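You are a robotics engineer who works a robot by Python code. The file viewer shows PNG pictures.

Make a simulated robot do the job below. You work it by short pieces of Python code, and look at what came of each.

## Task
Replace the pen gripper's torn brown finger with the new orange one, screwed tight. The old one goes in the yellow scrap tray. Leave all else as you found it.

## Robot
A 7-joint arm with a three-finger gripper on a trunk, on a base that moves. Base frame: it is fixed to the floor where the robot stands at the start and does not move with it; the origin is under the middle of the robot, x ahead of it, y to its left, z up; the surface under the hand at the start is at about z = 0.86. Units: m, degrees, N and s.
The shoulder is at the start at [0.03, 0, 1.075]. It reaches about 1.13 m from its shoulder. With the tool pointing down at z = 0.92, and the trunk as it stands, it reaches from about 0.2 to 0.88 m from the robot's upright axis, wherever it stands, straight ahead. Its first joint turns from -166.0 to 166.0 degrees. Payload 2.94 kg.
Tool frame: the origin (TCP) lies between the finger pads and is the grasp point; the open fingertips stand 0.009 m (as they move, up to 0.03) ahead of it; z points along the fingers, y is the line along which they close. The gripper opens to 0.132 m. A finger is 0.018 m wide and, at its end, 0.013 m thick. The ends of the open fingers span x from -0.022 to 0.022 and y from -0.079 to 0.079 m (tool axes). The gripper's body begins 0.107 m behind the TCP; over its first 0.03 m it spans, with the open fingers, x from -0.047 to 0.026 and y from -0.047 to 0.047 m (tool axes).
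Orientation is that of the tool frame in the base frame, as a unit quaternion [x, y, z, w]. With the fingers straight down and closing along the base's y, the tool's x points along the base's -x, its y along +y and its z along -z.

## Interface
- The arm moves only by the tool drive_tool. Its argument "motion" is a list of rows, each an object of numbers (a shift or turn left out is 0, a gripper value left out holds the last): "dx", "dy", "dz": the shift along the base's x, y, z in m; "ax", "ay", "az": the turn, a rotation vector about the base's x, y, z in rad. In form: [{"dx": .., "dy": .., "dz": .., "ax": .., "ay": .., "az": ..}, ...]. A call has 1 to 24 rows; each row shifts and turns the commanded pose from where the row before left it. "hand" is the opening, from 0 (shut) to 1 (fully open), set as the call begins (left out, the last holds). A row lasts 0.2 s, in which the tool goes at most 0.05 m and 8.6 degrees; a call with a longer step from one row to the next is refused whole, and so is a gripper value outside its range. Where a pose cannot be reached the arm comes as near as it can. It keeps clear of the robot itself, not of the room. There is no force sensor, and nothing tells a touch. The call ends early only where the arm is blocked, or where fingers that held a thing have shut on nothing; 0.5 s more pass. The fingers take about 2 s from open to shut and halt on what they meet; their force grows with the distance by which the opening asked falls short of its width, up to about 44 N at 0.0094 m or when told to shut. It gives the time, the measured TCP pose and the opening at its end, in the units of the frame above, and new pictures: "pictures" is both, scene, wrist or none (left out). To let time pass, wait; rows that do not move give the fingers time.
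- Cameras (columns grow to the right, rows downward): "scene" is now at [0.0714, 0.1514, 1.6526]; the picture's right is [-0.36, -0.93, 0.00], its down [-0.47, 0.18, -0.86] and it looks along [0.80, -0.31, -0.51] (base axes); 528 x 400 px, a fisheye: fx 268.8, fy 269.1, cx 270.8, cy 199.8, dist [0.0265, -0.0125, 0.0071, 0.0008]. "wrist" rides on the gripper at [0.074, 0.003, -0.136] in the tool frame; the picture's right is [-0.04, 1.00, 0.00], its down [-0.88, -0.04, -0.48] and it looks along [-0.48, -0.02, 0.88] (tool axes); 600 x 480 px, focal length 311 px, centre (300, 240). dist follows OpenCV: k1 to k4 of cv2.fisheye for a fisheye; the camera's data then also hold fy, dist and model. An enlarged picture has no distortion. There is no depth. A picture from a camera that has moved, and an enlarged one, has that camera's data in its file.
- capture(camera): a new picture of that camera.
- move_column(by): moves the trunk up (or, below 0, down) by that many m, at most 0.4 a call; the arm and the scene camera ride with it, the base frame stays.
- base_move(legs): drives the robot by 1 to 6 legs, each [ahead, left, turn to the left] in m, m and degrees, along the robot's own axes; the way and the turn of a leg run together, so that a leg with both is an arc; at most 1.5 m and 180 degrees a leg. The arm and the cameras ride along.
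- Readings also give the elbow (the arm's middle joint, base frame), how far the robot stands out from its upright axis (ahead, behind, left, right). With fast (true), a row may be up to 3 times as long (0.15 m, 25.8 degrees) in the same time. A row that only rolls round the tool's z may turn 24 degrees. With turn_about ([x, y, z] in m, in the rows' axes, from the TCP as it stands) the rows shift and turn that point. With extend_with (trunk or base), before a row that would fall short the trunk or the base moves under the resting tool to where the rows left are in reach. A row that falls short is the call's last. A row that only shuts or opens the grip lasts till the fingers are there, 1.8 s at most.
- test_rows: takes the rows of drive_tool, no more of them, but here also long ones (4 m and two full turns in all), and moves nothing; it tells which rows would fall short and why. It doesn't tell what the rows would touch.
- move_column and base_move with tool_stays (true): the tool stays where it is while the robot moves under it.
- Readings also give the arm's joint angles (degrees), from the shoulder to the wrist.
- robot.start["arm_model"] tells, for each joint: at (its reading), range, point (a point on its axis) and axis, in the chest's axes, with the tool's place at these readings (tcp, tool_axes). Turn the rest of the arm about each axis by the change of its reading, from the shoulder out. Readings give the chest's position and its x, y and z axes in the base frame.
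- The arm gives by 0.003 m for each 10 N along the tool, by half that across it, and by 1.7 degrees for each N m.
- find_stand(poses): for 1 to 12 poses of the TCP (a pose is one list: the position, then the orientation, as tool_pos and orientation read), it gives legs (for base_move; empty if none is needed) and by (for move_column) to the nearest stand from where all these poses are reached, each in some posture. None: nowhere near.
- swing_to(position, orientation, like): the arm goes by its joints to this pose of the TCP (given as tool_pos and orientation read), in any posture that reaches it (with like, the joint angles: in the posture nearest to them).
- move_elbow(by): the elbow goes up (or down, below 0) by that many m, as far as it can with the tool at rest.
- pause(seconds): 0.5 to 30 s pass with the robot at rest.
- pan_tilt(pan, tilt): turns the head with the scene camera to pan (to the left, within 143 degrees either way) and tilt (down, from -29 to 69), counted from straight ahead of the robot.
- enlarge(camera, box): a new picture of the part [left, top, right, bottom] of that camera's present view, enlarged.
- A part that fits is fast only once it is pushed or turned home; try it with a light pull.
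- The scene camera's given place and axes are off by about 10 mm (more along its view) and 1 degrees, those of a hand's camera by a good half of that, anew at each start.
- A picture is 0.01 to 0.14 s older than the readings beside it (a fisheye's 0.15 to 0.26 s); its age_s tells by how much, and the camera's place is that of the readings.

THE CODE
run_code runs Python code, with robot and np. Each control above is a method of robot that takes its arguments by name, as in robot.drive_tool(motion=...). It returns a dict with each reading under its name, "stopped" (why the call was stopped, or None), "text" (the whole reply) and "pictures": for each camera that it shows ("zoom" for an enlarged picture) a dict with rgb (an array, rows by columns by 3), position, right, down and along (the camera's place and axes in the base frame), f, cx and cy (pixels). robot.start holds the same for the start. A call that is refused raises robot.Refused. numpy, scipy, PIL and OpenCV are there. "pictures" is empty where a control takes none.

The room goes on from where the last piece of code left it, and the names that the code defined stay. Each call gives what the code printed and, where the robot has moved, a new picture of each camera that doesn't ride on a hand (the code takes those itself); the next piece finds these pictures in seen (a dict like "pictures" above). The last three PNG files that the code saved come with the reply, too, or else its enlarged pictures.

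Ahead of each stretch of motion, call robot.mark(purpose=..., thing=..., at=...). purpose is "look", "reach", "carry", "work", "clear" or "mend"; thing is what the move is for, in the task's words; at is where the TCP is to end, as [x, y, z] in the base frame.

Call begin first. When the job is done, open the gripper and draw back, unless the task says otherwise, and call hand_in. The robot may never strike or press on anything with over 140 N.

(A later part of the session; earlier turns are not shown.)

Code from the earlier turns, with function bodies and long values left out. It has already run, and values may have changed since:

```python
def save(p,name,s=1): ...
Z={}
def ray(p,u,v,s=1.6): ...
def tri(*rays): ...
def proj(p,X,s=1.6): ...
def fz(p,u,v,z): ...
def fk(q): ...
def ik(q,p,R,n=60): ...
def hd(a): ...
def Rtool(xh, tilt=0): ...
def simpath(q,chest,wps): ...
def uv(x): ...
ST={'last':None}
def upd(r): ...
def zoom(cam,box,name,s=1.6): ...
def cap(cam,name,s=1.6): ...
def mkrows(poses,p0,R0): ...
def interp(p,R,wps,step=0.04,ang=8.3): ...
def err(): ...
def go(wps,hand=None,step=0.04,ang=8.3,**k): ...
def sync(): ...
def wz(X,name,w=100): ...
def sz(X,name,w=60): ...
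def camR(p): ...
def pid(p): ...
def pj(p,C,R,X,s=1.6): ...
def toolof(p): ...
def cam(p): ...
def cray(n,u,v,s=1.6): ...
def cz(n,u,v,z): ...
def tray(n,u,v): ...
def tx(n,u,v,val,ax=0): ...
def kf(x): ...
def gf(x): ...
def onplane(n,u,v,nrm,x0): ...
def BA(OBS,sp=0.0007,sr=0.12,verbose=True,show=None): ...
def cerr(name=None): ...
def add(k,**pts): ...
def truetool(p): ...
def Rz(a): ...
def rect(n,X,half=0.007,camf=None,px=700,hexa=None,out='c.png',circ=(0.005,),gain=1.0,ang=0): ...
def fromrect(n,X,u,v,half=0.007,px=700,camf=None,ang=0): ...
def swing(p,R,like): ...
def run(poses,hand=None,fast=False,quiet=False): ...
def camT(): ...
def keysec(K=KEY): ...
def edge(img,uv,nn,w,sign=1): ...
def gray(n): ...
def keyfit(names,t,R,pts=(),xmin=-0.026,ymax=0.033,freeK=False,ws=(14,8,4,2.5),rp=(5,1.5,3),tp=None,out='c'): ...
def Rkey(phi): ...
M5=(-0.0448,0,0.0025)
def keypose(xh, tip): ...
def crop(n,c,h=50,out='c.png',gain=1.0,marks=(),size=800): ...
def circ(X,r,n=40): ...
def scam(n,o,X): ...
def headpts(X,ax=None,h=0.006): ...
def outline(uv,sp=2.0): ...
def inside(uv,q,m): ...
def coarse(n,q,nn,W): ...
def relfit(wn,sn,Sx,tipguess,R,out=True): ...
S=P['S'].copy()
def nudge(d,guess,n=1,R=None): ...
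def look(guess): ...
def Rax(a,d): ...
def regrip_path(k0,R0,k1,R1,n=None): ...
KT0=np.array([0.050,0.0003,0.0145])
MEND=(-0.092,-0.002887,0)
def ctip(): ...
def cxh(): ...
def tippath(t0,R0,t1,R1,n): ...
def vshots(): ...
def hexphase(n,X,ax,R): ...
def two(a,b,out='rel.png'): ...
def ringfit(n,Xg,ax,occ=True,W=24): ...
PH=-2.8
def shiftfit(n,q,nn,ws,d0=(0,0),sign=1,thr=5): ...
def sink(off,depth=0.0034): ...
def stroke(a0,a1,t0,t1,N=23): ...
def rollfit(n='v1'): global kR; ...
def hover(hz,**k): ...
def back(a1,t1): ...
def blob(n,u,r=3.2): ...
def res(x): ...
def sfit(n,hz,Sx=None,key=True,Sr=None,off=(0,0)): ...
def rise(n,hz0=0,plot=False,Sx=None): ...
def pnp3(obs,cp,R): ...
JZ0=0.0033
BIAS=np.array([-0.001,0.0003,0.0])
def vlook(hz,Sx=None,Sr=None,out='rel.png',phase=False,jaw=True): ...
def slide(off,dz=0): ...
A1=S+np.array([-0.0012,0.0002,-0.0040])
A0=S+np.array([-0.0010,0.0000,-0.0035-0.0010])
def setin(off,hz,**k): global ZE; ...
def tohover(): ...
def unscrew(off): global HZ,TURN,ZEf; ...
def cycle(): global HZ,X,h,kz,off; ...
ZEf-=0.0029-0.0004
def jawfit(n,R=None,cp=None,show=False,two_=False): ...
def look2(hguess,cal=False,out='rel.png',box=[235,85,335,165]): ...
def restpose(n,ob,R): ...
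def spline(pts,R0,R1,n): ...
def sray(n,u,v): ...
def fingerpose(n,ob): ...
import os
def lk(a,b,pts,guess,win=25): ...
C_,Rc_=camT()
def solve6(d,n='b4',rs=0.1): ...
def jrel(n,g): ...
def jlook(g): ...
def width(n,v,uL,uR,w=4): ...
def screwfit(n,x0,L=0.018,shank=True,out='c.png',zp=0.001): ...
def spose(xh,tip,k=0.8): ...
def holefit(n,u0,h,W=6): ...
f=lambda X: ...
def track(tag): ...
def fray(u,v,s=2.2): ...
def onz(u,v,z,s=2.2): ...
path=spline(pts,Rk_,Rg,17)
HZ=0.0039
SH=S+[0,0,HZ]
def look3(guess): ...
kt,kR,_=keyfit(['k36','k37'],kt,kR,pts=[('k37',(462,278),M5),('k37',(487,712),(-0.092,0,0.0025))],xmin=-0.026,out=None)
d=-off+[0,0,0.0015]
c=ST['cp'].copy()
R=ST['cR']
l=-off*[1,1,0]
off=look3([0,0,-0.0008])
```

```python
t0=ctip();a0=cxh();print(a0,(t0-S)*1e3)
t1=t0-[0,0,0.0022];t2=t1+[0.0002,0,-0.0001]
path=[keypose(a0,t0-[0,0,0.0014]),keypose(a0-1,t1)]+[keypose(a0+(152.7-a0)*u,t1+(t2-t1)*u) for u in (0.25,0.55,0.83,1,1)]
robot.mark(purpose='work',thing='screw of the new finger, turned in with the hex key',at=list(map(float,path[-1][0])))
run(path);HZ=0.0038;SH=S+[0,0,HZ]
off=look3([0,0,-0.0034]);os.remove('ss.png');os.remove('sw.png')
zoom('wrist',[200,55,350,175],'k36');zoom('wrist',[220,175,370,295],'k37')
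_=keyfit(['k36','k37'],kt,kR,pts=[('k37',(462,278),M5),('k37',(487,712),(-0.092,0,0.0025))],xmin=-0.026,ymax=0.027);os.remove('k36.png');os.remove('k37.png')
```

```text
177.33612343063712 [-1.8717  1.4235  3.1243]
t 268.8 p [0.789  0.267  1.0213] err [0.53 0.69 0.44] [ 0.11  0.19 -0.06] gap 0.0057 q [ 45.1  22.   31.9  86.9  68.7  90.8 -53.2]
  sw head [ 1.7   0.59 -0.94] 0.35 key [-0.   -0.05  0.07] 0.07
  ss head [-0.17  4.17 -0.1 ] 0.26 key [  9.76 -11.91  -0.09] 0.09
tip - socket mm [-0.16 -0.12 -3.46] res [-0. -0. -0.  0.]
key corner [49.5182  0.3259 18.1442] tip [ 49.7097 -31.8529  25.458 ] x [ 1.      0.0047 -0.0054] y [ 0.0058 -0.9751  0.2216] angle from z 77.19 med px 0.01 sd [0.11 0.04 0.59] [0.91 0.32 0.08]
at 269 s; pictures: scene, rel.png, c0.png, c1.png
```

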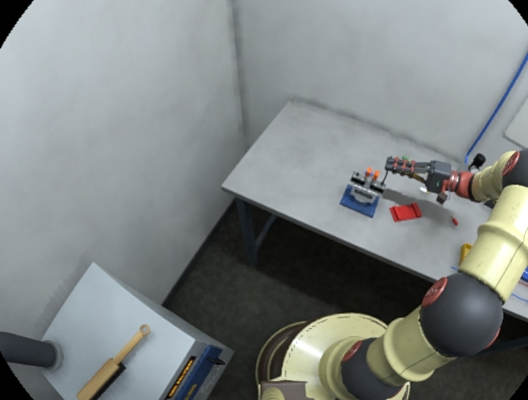

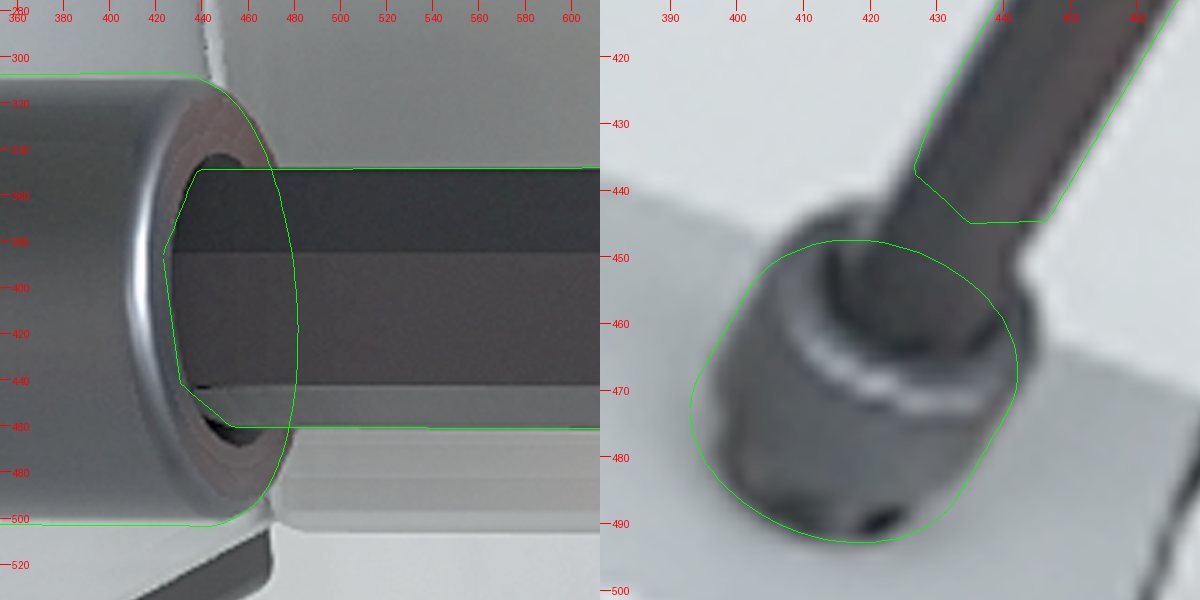

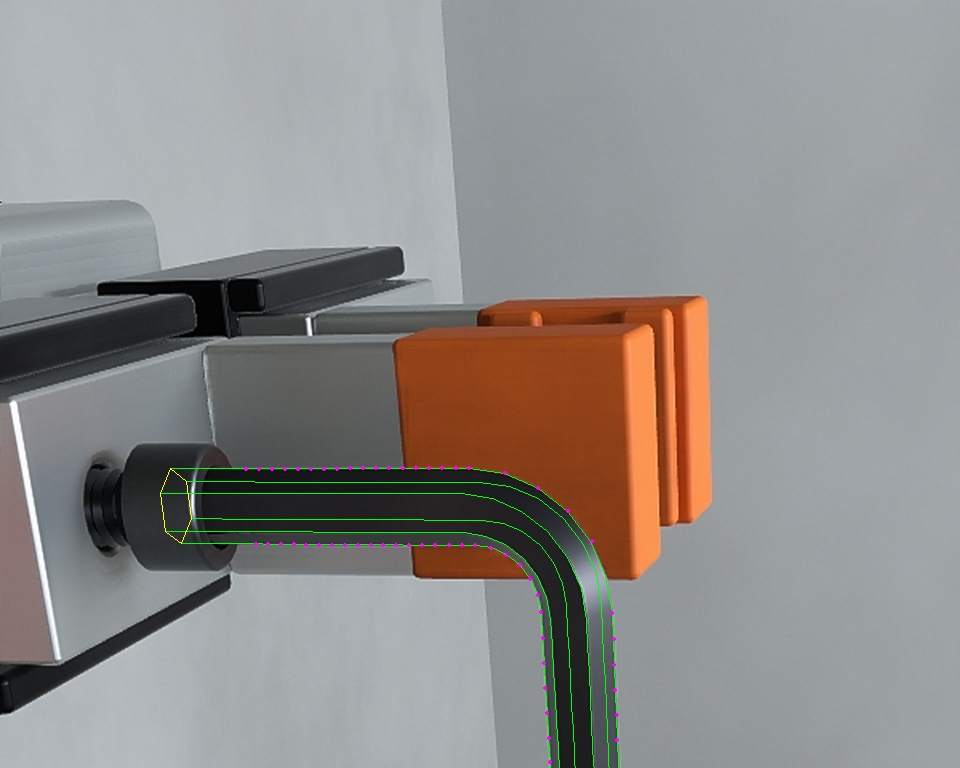

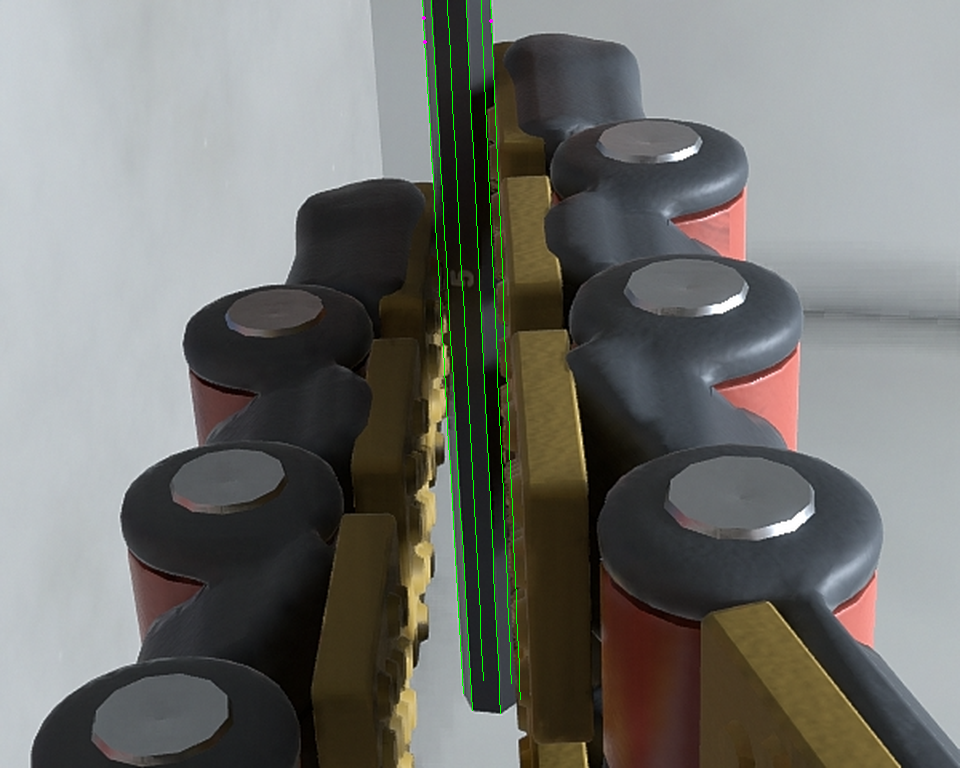

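```python
def leanpose(xh,piv,lean):
    W=Rax(hd(xh-90),lean)@np.column_stack([hd(xh),[0,0,-1.],np.cross(hd(xh),[0,0,-1.])]);R=W@kR.T
    return np.array(piv)-R@(kt+kR[:,1]*0.0312),R
piv=ctip()+[0,0,0.0018+0.0002];PIV=piv.copy()
print(Rax(hd(62.7),5)@hd(152.7))
robot.mark(purpose='reach',thing='hex key, taken from above',at=list(map(float,piv-hd(152.7)*0.051+[0,0,0.04])))
run([leanpose(152.7,piv,a) for a in (3,5.5)])
run([(ST['cp'].copy(),ST['cR'].copy())],hand=0.024/0.132)
zoom('wrist',[200,55,350,175],'k36');zoom('wrist',[220,175,370,295],'k37')
t,R,_=keyfit(['k36','k37'],kt,kR,xmin=-0.088,ymax=0.027,ws=(22,14,8,4,2.5),rp=(5,5,5));os.remove('k36.png');os.remove('k37.png')
W=ST['cR']@R;print('sag',np.degrees(np.arcsin(W[2,0])),'side',np.degrees(np.arcsin(W[2,2])),'tip',(ST['cp']+ST['cR']@(t+R[:,1]*0.033)-S)*1e3)
```

```text
[-0.8852  0.4569  0.0872]
t 269.5 p [0.7922 0.265  1.0164] err [0.93 0.13 0.25] [ 0.12 -0.1   0.01] gap 0.0057 q [ 44.9  23.8  31.   85.9  68.   91.6 -47.9]
t 270.5 p [0.7917 0.2663 1.0159] err [ 0.43  1.43 -0.25] [ 0.03 -0.08 -0.01] gap 0.0239 q [ 44.8  23.8  31.1  85.9  68.1  91.5 -48. ]
key corner [48.1937  0.8428 16.0402] tip [ 49.3659 -31.1133  24.191 ] x [ 0.9988  0.0261 -0.0412] y [ 0.0355 -0.9684  0.247 ] angle from z 75.69 med px 0.12 sd [0.24 0.05 1.25] [1.23 1.04 0.03] 
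sag 7.2854436587351765 side -1.9938625128752703 tip [-2.084   0.2458  2.18  ]
at 271 s; pictures: scene, c0.png, c1.png
```

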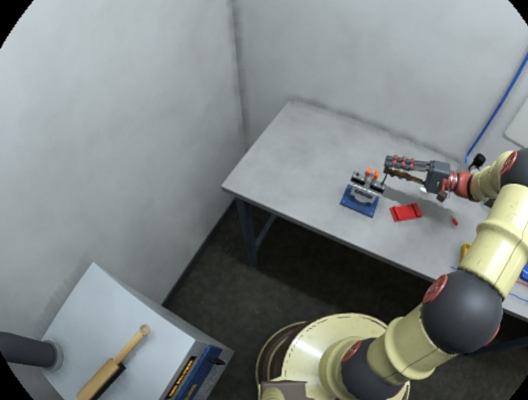

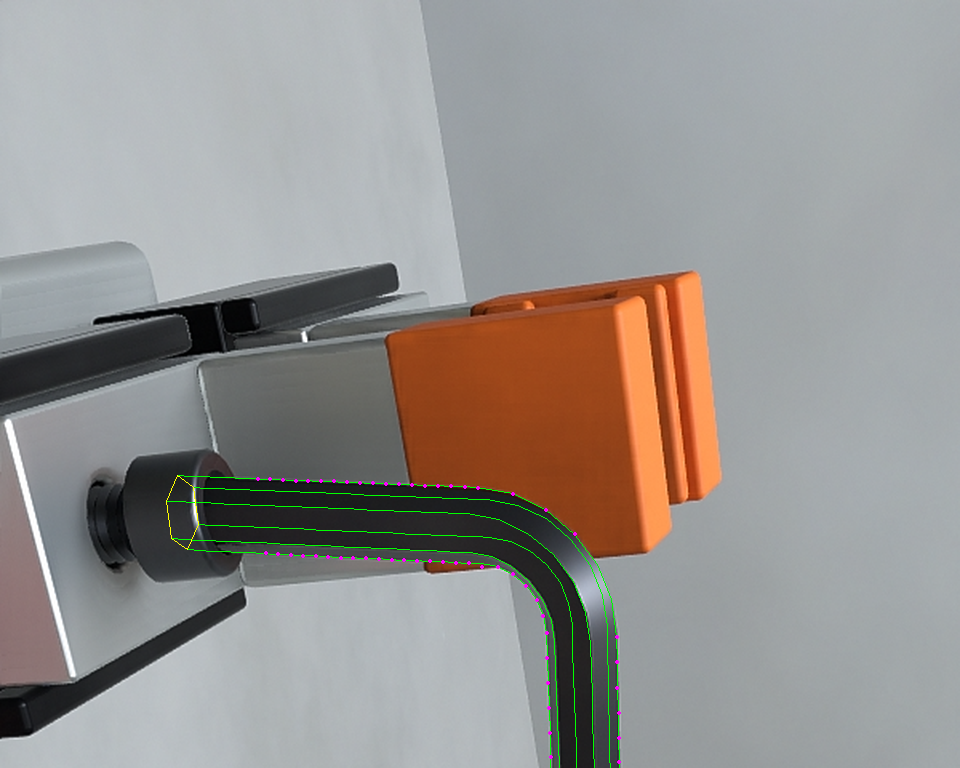

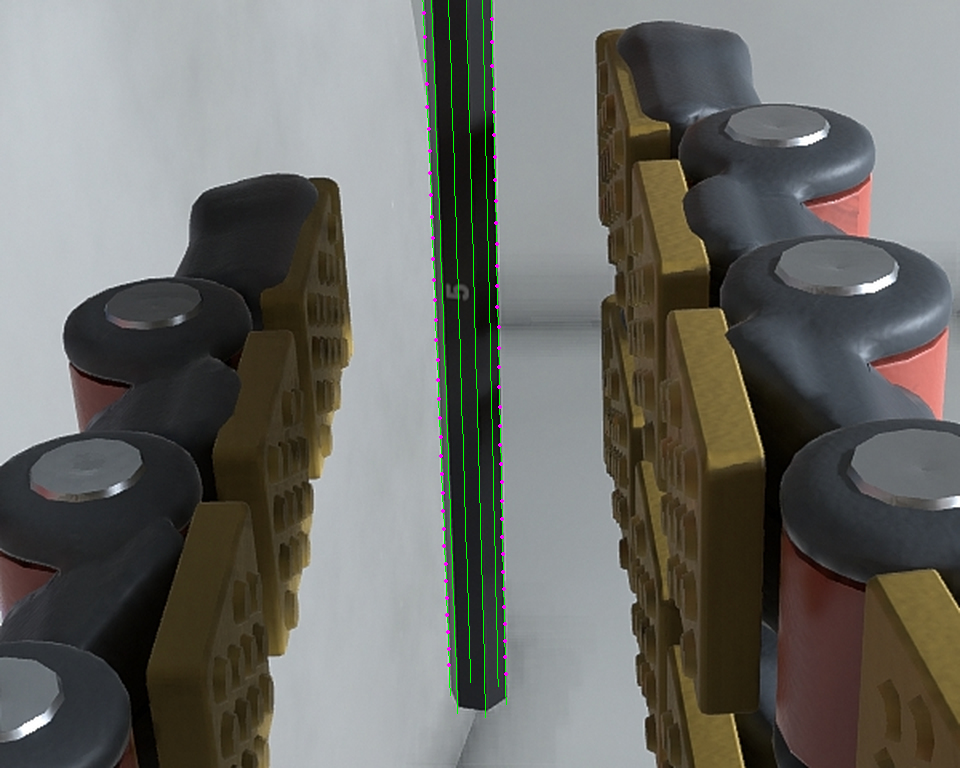

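```python
ta=np.array([0.0485,0.0007,0.0177]);Ra=Rax(np.array([0,0.22,0.975])/np.linalg.norm([0,0.22,0.975]),1.7)@kR
pp=regrip_path(ta,Ra,KT0,Rkey(0),100);s=np.r_[0.6,np.ones(9),0.5].cumsum();idx=np.round(s/s[-1]*100).astype(int)-1
run([pp[i] for i in idx])
zoom('wrist',[235,95,335,175],'v1');zoom('wrist',[220,175,370,295],'v2')
t,R,_=keyfit(['v1','v2'],KT0,Rkey(0),xmin=-0.088,ymax=0.002,ws=(22,14,8,4,2.5),rp=(2,1,5),tp=(0.003,0.005,0.001))
ymid=(t-R[:,0]*0.05)[1];yaw=np.degrees(R[1,0]);print(ymid,yaw)
if abs(ymid)<0.003 and abs(yaw)<3:
    R2=ST['cR']@Rz(yaw);c2=ST['cp']+ST['cR']@[0,ymid-0.0001,0]
    run([(c2,R2)]*5,hand=0)
    zoom('wrist',[235,95,335,175],'v1');zoom('wrist',[220,175,370,295],'v2');sz(S+[0,0,0.015],'ss',50)
```

```text
t 273.1 p [0.8024 0.2798 1.025 ] err [ 0.73  0.98 -0.62] [0.06 0.1  0.28] gap 0.0239 q [17.9 14.6 20.  82.8  1.3 69.6  8.8]
key corner [49.199  -0.6172 14.4538] tip [49.4575 -1.8353 47.4303] x [ 0.9995 -0.0308 -0.009 ] y [ 0.0078 -0.0369  0.9993] angle from z 2.12 med px 0.07 sd [2.63 0.1  0.94] [0.7  1.15 0.05] 
0.0009221569569400699 -1.764009032279852
t 274.2 p [0.8024 0.2808 1.0252] err [ 0.35  1.25 -0.42] [-0.16  0.18  0.06] gap 0.0046 q [17.8 14.8 19.9 82.6  1.2 69.7  7.5]
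at 274 s; pictures: scene, v1.png, v2.png, ss.png
```

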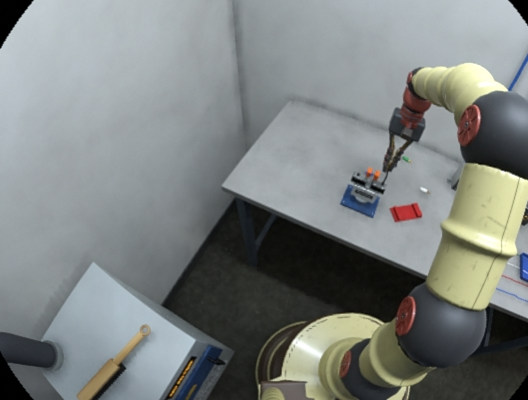

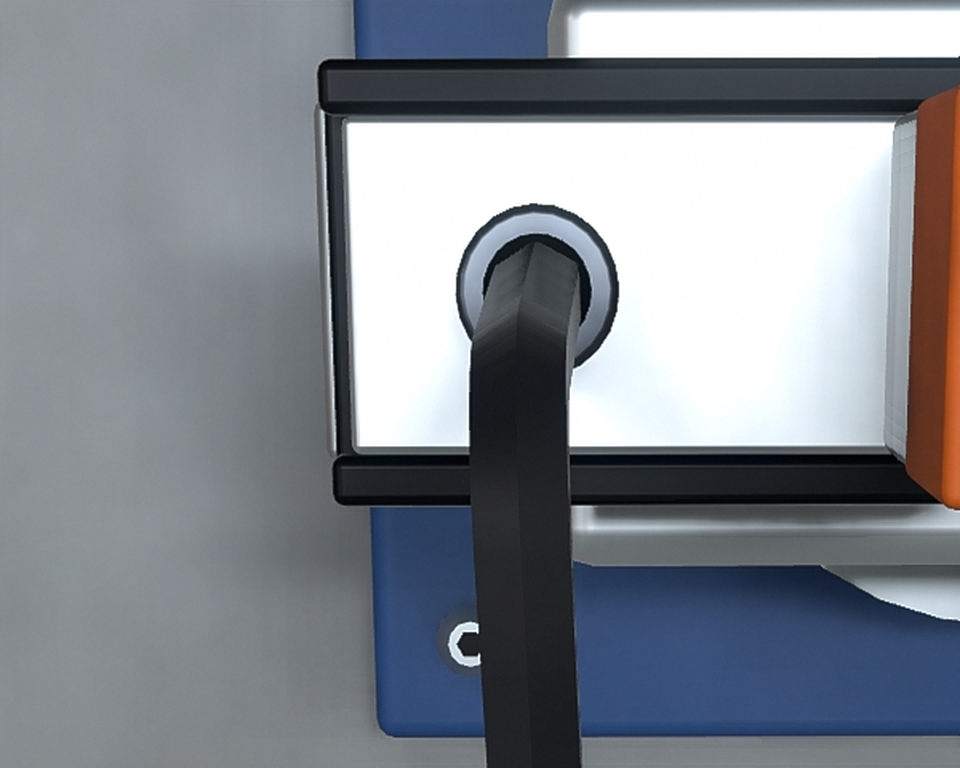

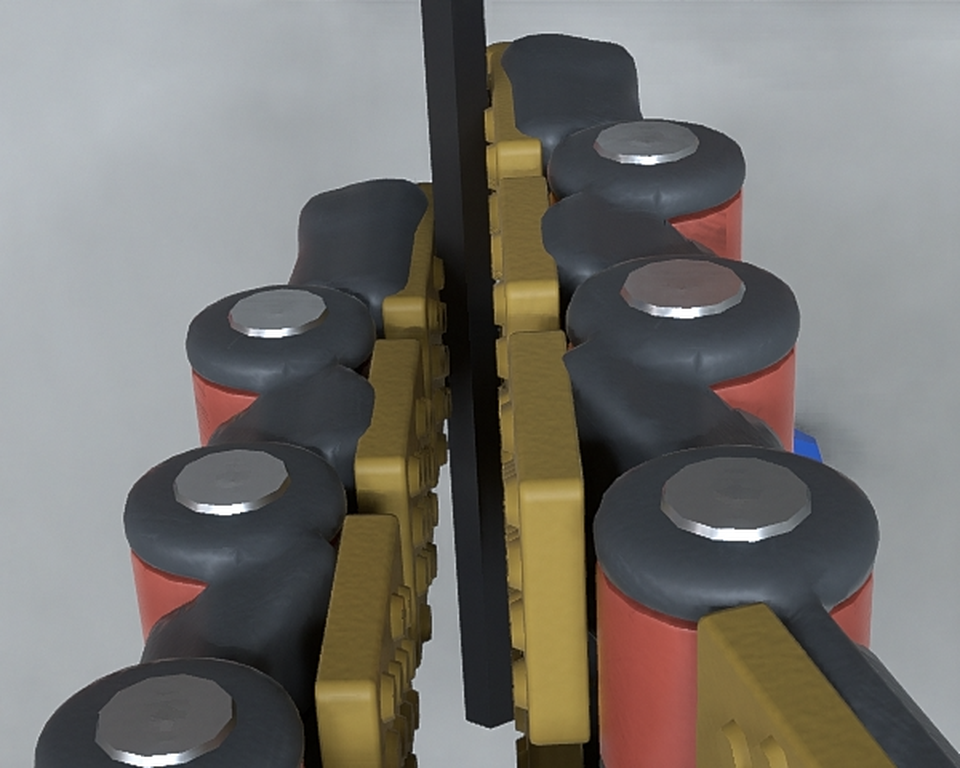

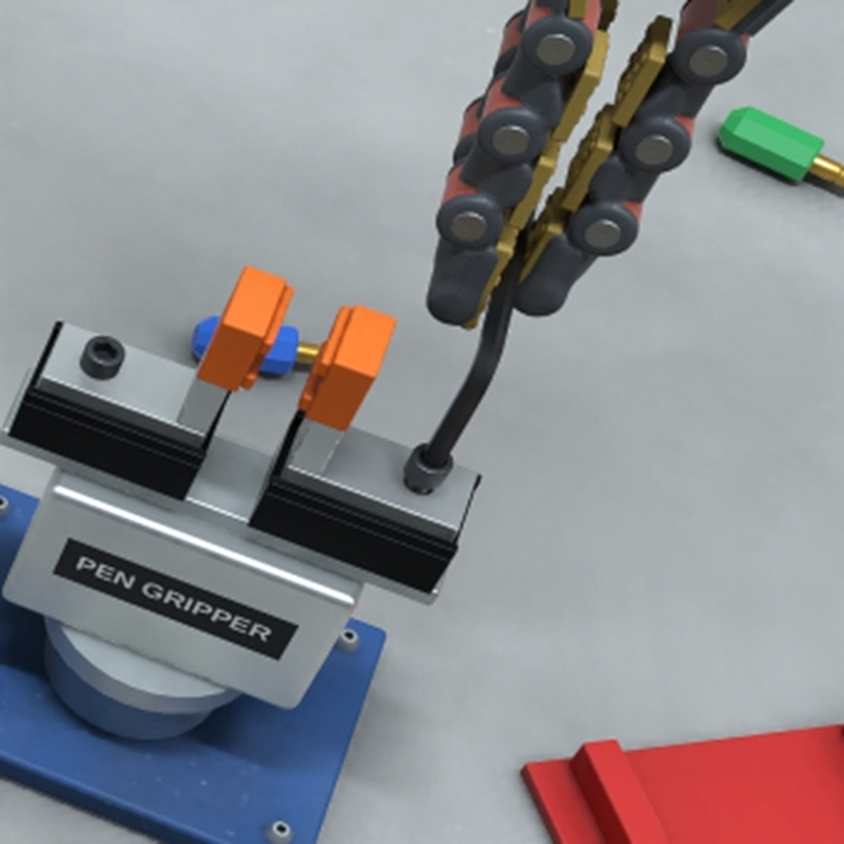

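```python
kt,kR,_=keyfit(['v1','v2'],np.array([0.0495,0.0001,0.0145]),Rkey(0.5),pts=[('v2',(489,728),MEND)],xmin=-0.026,ymax=0.027,rp=(2,1,3))
print(rollfit());ax=ST['cR'].T@[0,0,1.];tipT=kt+kR[:,1]*0.033
X,u,dr,m,mk=ringfit('v1',tipT+ax*0.0033,ax);print(X*1e3,u,dr,m,'tip-socket tool',(tipT-X)*1e3)
print('cxh',cxh(),'ctip',(ctip()-S)*1e3,'PIV',(PIV-S)*1e3,'A0',(A0-S)*1e3,'A1',(A1-S)*1e3,ZEf,BIAS,JZ0,PH)
```

```text
key corner [47.4077  0.1016 14.002 ] tip [49.2955 -0.2245 46.9463] x [ 0.9983  0.0067 -0.0571] y [ 0.0572 -0.0099  0.9983] angle from z 0.57 med px 0.17 sd [0.49 0.07 1.86] [0.12 0.98 0.06] 
-0.45000000000000906
[49.9587  0.6938 43.7083] [536.6907 291.2058] 0.0785645642411491 0.10383692414367025 tip-socket tool [-0.6649 -0.6591  3.2397]
cxh 154.10728122012378 ctip [-1.7938 -0.3369  2.1404] PIV [-1.6717  1.4235  2.8243] A0 [-1.   0.  -4.5] A1 [-1.2  0.2 -4. ] -0.0001557596785303941 [-0.001   0.0003 -0.0007] 0.0033 -2.8
at 274 s; pictures: c0.png, c1.png
```

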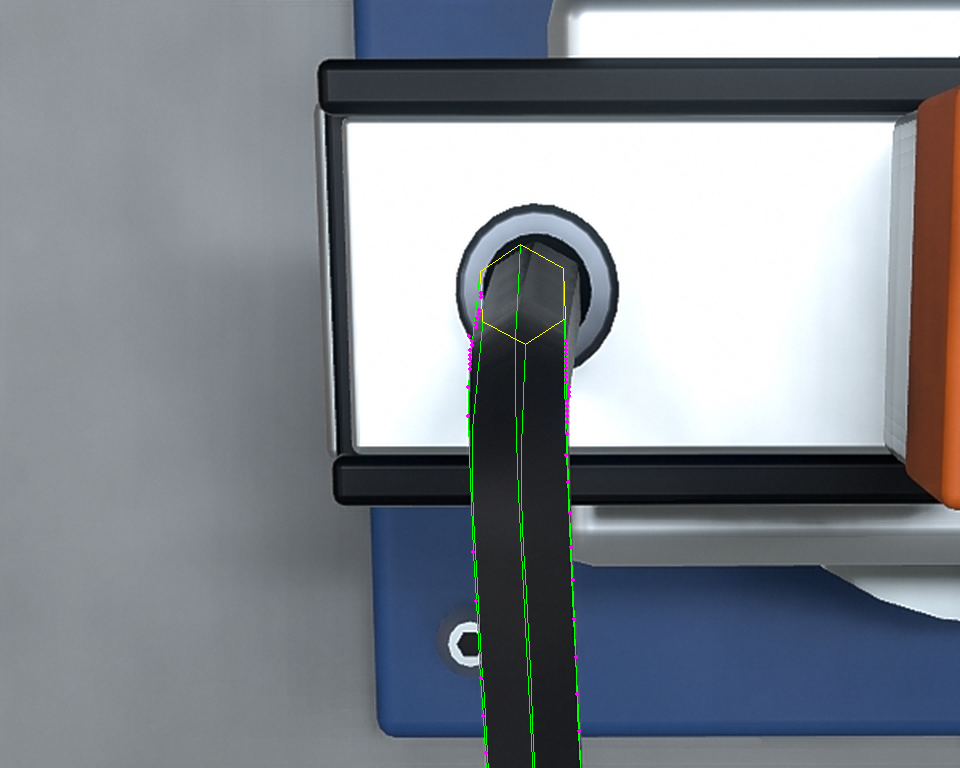

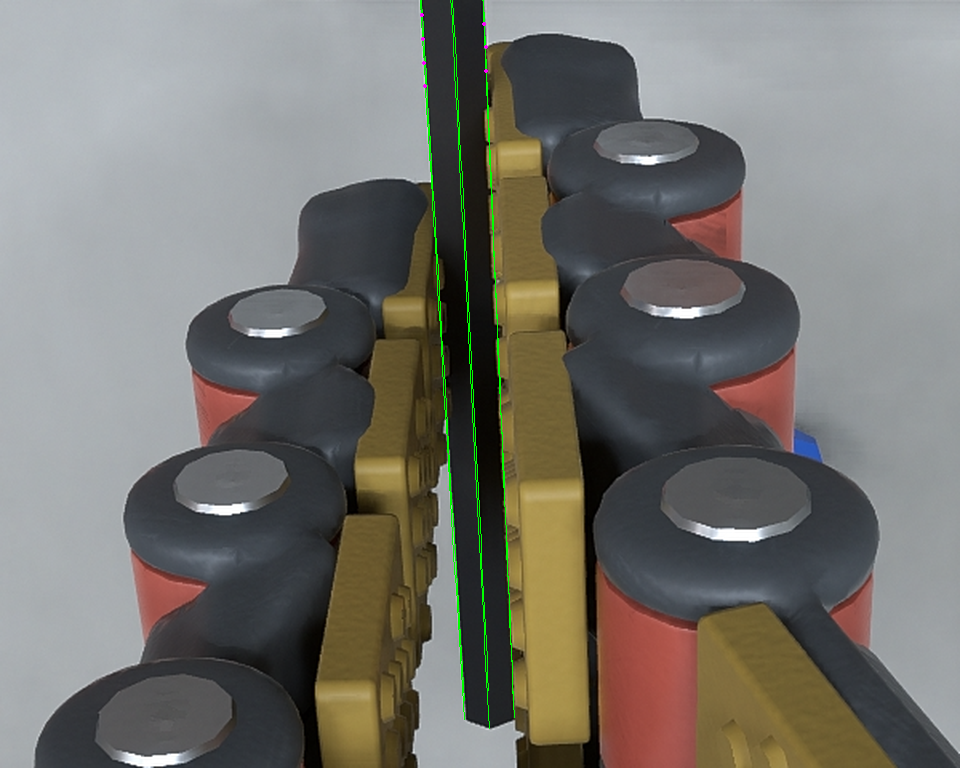

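```python
kt,kR,_=keyfit(['v1','v2'],np.array([0.0495,0.0001,0.0145]),Rkey(-1)@Rax([0,1,0],0.4),pts=[('v2',(489,728),MEND),('v1',(536.5,293.5),(0,0.0297,0))],xmin=-0.026,ymax=0.002,rp=(3,0.4,3))
print(rollfit());tipT=kt+kR[:,1]*0.033;print('tip-socket tool',(tipT-X)*1e3)
print('cxh',cxh(),'ctip',(ctip()-S)*1e3);W=ST['cR']@kR;print('sag',np.degrees(np.arcsin(W[2,0])),'side',np.degrees(np.arcsin(W[2,2])))
Vs=keysec()[2];crop('v1',(530,310),110,'c0.png',2.4,[pj(Z['v1'],C_,Rc_,kt+Vs[:,j]@kR.T) for j in (0,1,5)]);crop('v1',(530,310),110,'c1.png',2.4)
```

```text
key corner [49.4541 -0.0073 16.5782] tip [49.4537  0.672  49.5712] x [ 1.      0.0035 -0.0001] y [-0.      0.0206  0.9998] angle from z -1.18 med px 0.02 sd [0.16 0.02 0.46] [0.11 0.39 0.06] 
-0.15000000000001013
tip-socket tool [-0.5054  0.0646  5.861 ]
cxh 154.282695675761 ctip [-1.9165  0.535  -0.4375]
sag 7.200549017990193 side -1.5168552407121596
at 274 s; pictures: c0.png, c1.png
```

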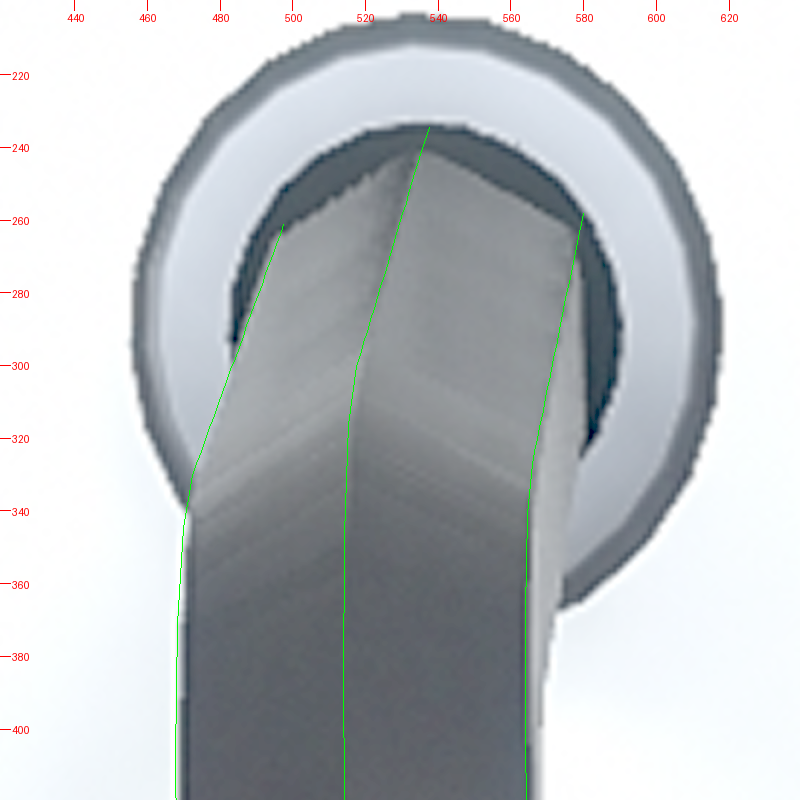

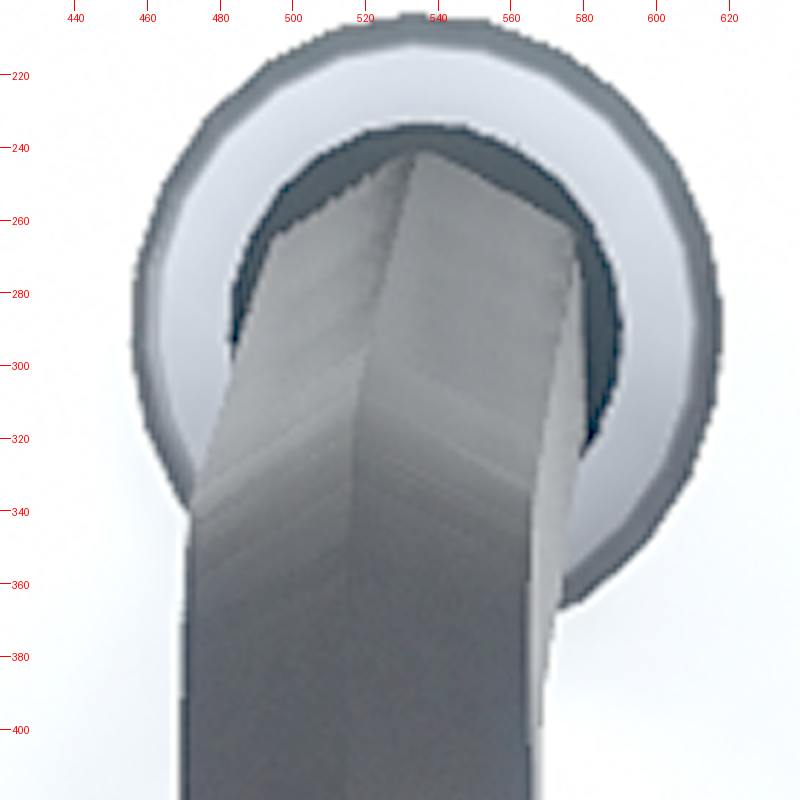

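```python
kt=kt+[0,0.0001,0];print(rollfit())
t0=ctip();a0=cxh();R0=ST['cR'].copy();print((t0-S)*1e3)
ta=t0+np.array([0.0001,0,-0.0005])-hd(a0)*0.0002;AE=-4.0
tb=S+[-0.0009,0,0];tb[2]=ta[2]-0.0005
path=tippath(t0,R0,ta,keypose(a0-3,ta)[1],2)+stroke(a0-3,AE,ta,tb,20);path.append(path[-1])
robot.mark(purpose='work',thing='screw of the new finger, turned in with the hex key',at=list(map(float,path[-1][0])))
run(path);TIN=48+177.4-(AE+3.8);HZ=0.004-TIN/360e3;print(TIN,HZ)
off,X,h,kz=hover(HZ,out='e.png');print('rise',rise('ss',HZ)-0.28,'ctip',(ctip()-S)*1e3)
```

```text
0.2999999999999883
[-1.9488  0.4698 -0.4412]
t 279.2 p [0.704  0.3071 1.0323] err [-0.24  0.34  1.09] [ 0.12  0.15 -0.33] gap 0.0046 q [ 18.   -4.2  24.9 101.8   1.2  57.8 165.5]
225.6 0.0033733333333333332
  roll change -0.75
  tip-socket mm [-0.02 -0.07 -3.5 ] arm z err 1.31 px [542.8 293.6] fit 0.09 | head up 2.96 scene tip -4.04 
rise 3.59 ctip [-0.9301 -0.4309 -1.4384]
at 279 s; pictures: scene, e.png
```

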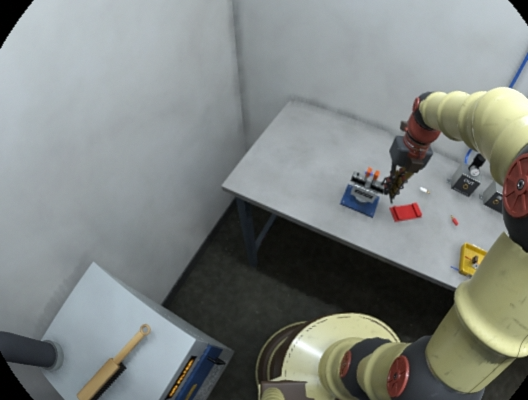

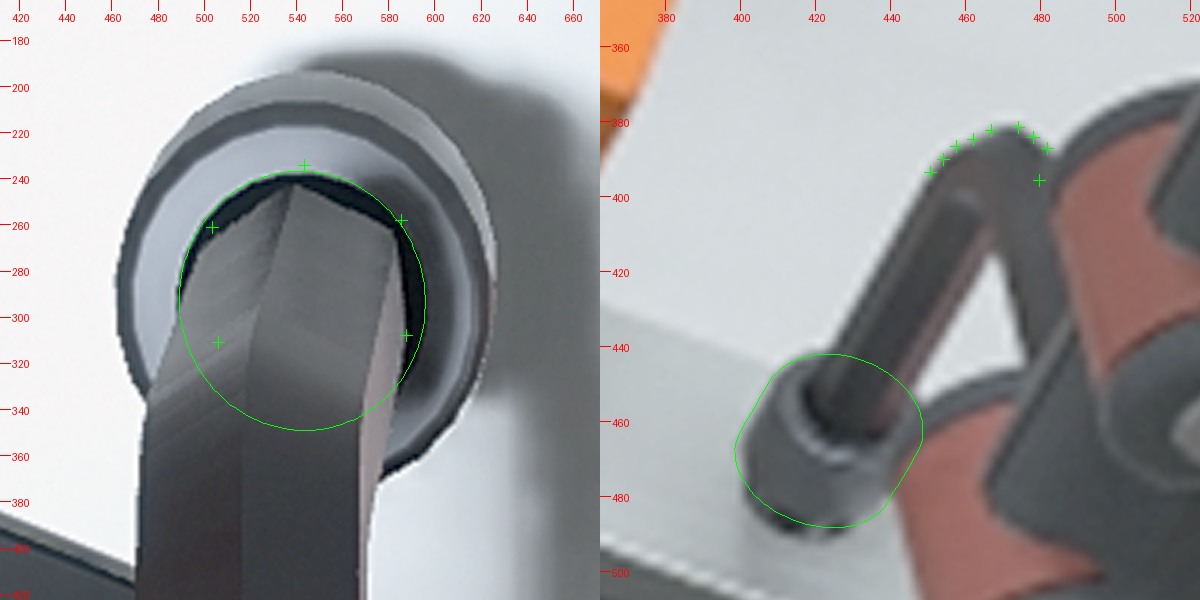

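```python
HZ=0.0035;ZEf=0.0006;AS=179.8
XS=S+[-0.0018,0.0005,0];XE=S+[-0.0009,-0.0002,0]
def back2(a1):
    a0=cxh();t0=ctip();zt=S[2]+HZ-ZEf;t1=XS.copy()
    at=lambda t,z:np.array([t[0],t[1],z])
    path=[keypose(a0+1.5,at(t0,zt-0.0015)),keypose(a0+3.5,at(t0,zt+0.0020))]
    N=int(np.ceil((a1-a0-3.5)/8.3+0.65));s=np.r_[0.75,np.ones(N-2),0.6].cumsum();s/=s[-1]
    for u in s: path.append(keypose(a0+3.5+(a1-a0-3.5)*u,at(t0+(t1-t0)*u,zt+0.0016+0.0016*min(1,(1-u)/0.25))))
    return path
def tohover2(a1=None):
    a1=AS if a1 is None else a1;path=back2(a1)
    robot.mark(purpose='carry',thing='hex key, set anew in the screw',at=list(map(float,path[-1][0]-[0,0,0.005])))
    run(path);BIAS[2]=-ZEf;return hover(HZ,out='h.png',jaw=False)
off,X,h,kz=tohover2();print('rise',rise('ss',HZ)-0.2,'jaw',jawfit('v1'));crop('v1',(540,290),110,'c.png',2.4)
```

```text
t 286.1 p [0.802  0.3052 1.0365] err [-0.15  0.6  -0.64] [0.06 0.35 0.45] gap 0.0046 q [ 14.1   7.9  22.1  88.   -1.8  61.6 -13.4]
  roll change 0.45
  tip-socket mm [-0.76 -0.16  1.6 ] arm z err 0.6 px [546.2 293.8] fit 0.1 | head up 2.15 scene tip 3.7 
rise 3.5999999999999996 jaw (array([ 0.0012,  0.0004, -0.0014,  0.0009]), np.float64(0.00790382087057955))
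at 286 s; pictures: scene, h.png, c.png
```

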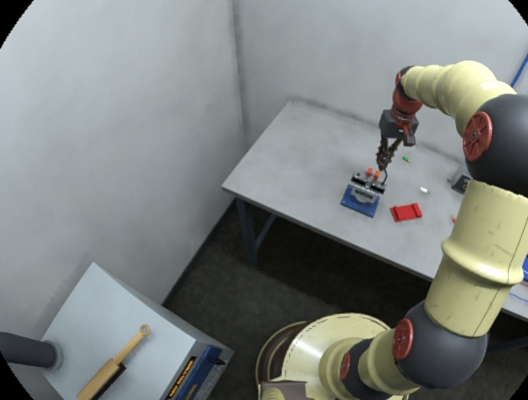

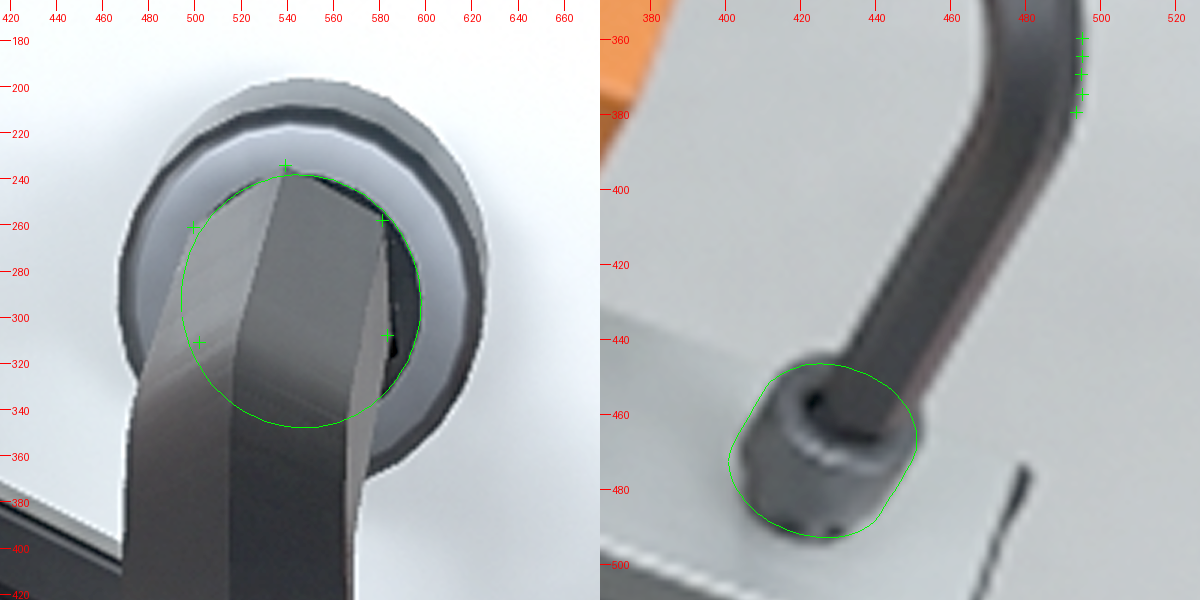

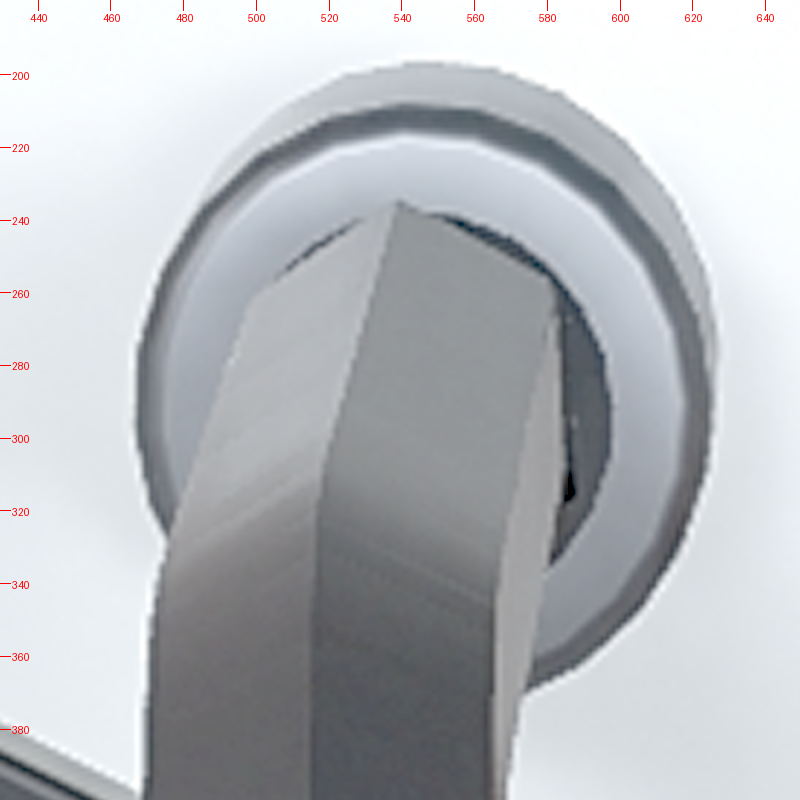

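```python
JZE=0.0033;JZS=-0.0009;JZ0=JZS
off,X,h,kz=hover(HZ,out=None)
robot.mark(purpose='work',thing='hex key into the screw',at=list(map(float,ST['cp']-[0,0,0.004])))
ok,off=setin(off,HZ);print(ok,(ctip()-S)*1e3)
```

```text
roll change -0.0
  tip-socket mm [-0.61 -0.21  0.53] arm z err -0.47 px [546.1 294. ] fit 0.05 | head up 2.22 scene tip 3.7 
  roll change 0.1
  tip-socket mm [ 0.7   0.08 -1.11] arm z err -0.39 px [538.  275.6] fit 0.09 | head up 3.05 scene tip 2.08 
  roll change -0.0
  tip-socket mm [-1.84  0.6   3.5 ] arm z err 4.43 px [535.5 307.8] fit 0.0 | head up 2.15 scene tip 1.93 
  roll change 0.1
  tip-socket mm [-0.34  0.22  0.02] arm z err 4.44 px [536.6 291. ] fit 0.14 | head up 2.39 scene tip -0.7 
  roll change -0.1
  tip-socket mm [ 0.35 -0.07 -4.84] arm z err -0.21 px [537.6 291.2] fit 0.11 | head up 2.33 scene tip -1.8 
True [ 0.2541 -0.6418 -1.1269]
at 290 s; pictures: scene, h.png
```

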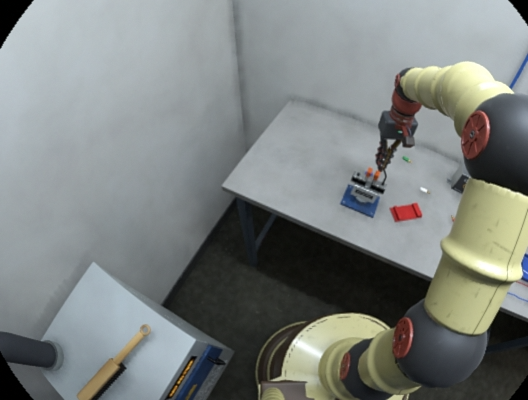

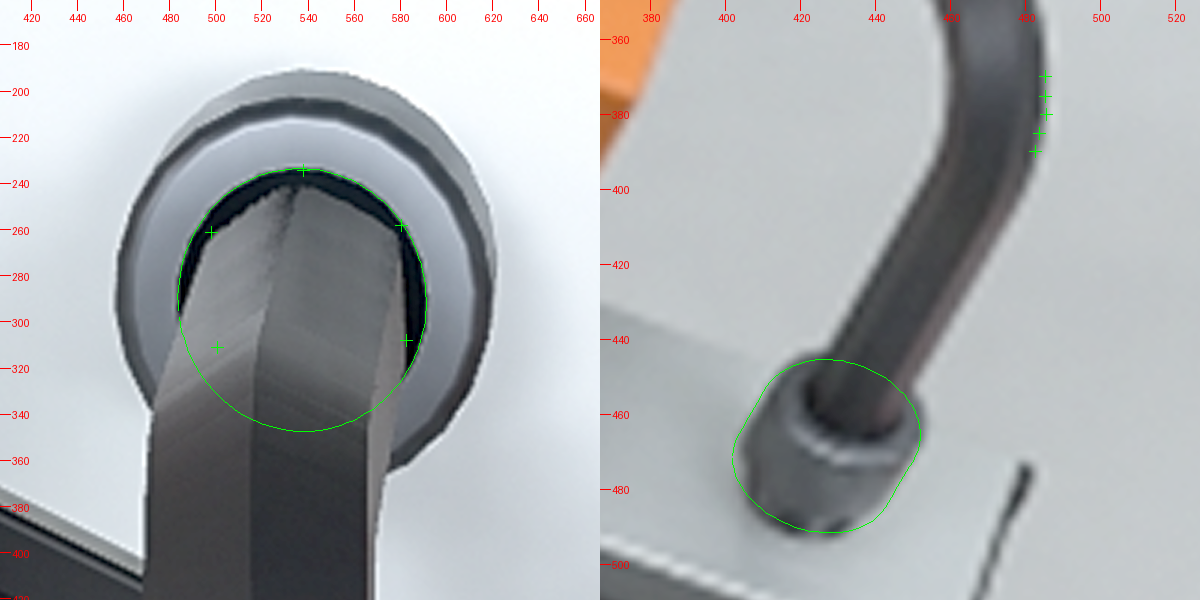

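```python
JZ0=JZE;ZEf=0.0010;XS=S+[-0.0014,0.0005,0];KZ0=1.7
def screwin(aend=None,N=None):
    global HZ,TIN
    aend=AE if aend is None else aend
    a0=cxh()%360;t=ctip();zs=S[2]+HZ-0.0037-ZEf
    t0=np.r_[(t[:2]+XS[:2])/2,zs];dz=(a0-aend-3.8)/360e3;t1=np.r_[XE[:2],zs-dz]
    path=[keypose(a0-0.5,t+(t0-t)*0.7)] if t[2]-zs>0.0008 else []
    path.append(keypose(a0-3,t0));N=N or int(np.ceil((a0-3-aend)/8.4+0.45))
    s=np.r_[np.ones(N-1),0.55].cumsum();s/=s[-1];path+=[keypose(a0-3+(aend-a0+3)*u,t0+(t1-t0)*u) for u in s]
    robot.mark(purpose='work',thing='screw of the new finger, turned in with the hex key',at=list(map(float,path[-1][0])))
    print(len(path),'rows');run(path);HZ-=dz;TIN+=a0-aend-3.8;print('TIN',round(TIN,1),'HZ',round(HZ*1e3,2))
    o=hover(max(HZ,0),out='e.png');r=rise('ss',max(HZ,0))-0.28;print('  rise',round(r,2));return o,r
(off,X,h,kz),r=screwin()
```

```text
23 rows
t 294.5 p [0.7047 0.3067 1.032 ] err [0.47 0.2  1.05] [-0.19  0.27  0.37] gap 0.0046 q [ 18.1  -4.5  25.4 101.5   1.   58.  165.1]
TIN 405.6 HZ 3.0
  roll change -0.3
  tip-socket mm [-0.05 -0.   -3.41] arm z err 1.29 px [541.2 292.7] fit 0.1 | head up 1.39 scene tip -4.04 
  rise 3.07
at 295 s; pictures: scene, e.png
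```

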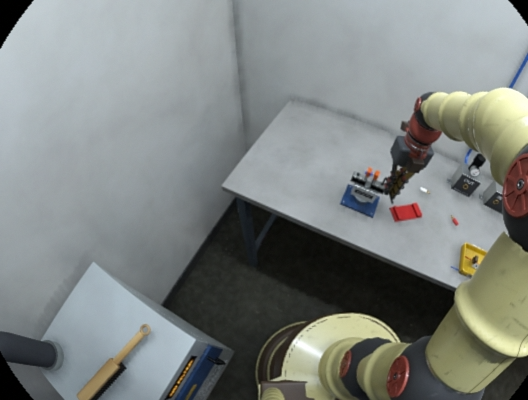

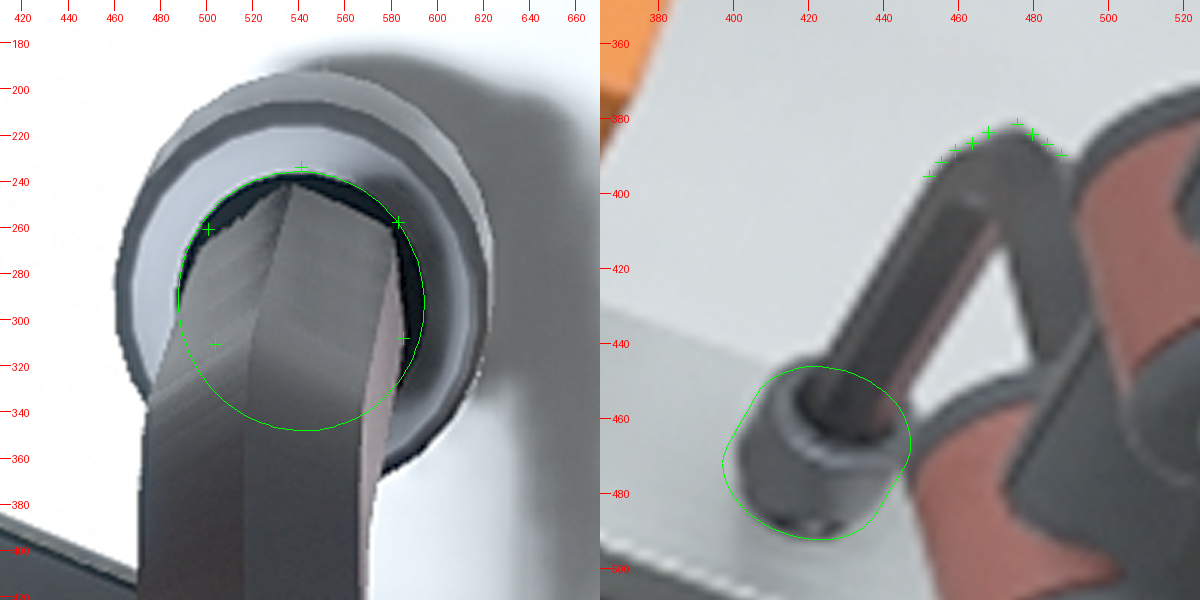

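```python
def hov2():
    BIAS[2]=-ZEf;off,X,h,kz=hover(HZ,out='h.png',jaw=False)
    return fixz(off,kz)
def fixz(off,kz):
    if kz is None: return off
    z=kz-KZ0;d=ST['cR']@(kt+kR[:,1]*0.033-C_);o=off+d/d[2]*np.clip(z-off[2],-2,2.5);print('   -> tip-socket',np.round(o*1e3,2)) if False else None
    o=off+d/d[2]*np.clip(z/1e3-off[2],-0.002,0.003);print('   -> tip-socket',np.round(o*1e3,2),'cmd',np.round((ctip()-S-[0,0,HZ])*1e3,2));return o
def setin2(off):
    robot.mark(purpose='work',thing='hex key into the screw',at=list(map(float,ST['cp']-[0,0,0.005])))
    for it in range(3):
        c=ST['cp'].copy();R=ST['cR'];l=-off*[1,1,0]
        if it==0:
            l*=0.7;dz=-off[2]-0.0013;run([(c+l+[0,0,dz*s],R) for s in (0.2,0.65,1)],quiet=True)
        else: slide(off,-0.0003)
        off=hov2()
        if np.linalg.norm(off[:2])<0.00022 or (off[2]<-0.0008 and np.linalg.norm(off[:2])<0.0004): return True,off
    return False,off
def cycle2():
    global off
    off,X,h,kz=tohover2();off=fixz(off,kz);r0=rise('ss',HZ)-0.25;print('  rise',round(r0,2))
    if abs(r0-HZ*1e3)>0.35: print('rise differs');return False
    ok,off=setin2(off)
    if not ok: return False
    (off,X,h,kz),r=screwin();return abs(r-HZ*1e3)<0.3 and np.linalg.norm(off[:2])<0.0007
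print(cycle2())
```

```text
t 300.3 p [0.803  0.3042 1.037 ] err [ 0.45 -0.33  0.75] [-0.19 -0.22  0.69] gap 0.0046 q [ 14.2   7.5  22.7  88.   -1.8  61.  -13.6]
  roll change 0.3
  tip-socket mm [ 0.04 -0.53  1.6 ] arm z err 1.0 px [550.5 279.9] fit 0.09 | head up 2.18 scene tip 3.14 
   -> tip-socket [-0.37 -0.38  4.44] cmd [-1.4   0.33  0.6 ]
  rise 3.05
  roll change 0.05
  tip-socket mm [ 0.02 -0.17 -4.14] arm z err 1.0 px [540.1 295.2] fit 0.05 | head up 1.96 scene tip -0.83 
   -> tip-socket [-0.41 -0.02 -1.14] cmd [-1.14  0.56 -5.14]
  roll change -0.0
  tip-socket mm [ 0.12 -0.15 -4.44] arm z err 1.0 px [539.4 294.2] fit 0.04 | head up 2.19 scene tip -1.78 
   -> tip-socket [-0.31  0.01 -1.44] cmd [-0.62  0.58 -5.44]
23 rows
t 307.0 p [0.7036 0.3063 1.0312] err [-0.63 -0.21  0.75] [0.22 0.6  0.48] gap 0.0046 q [ 18.3  -4.4  25.7 101.    1.4  58.4 164.4]
TIN 585.6 HZ 2.5
  roll change -0.4
  tip-socket mm [ 0.05  0.01 -2.85] arm z err 1.85 px [542.6 292.9] fit 0.05 | head up 1.7 scene tip -4.19 
  rise 2.62
True
at 307 s; pictures: scene, h.png, e.png
```

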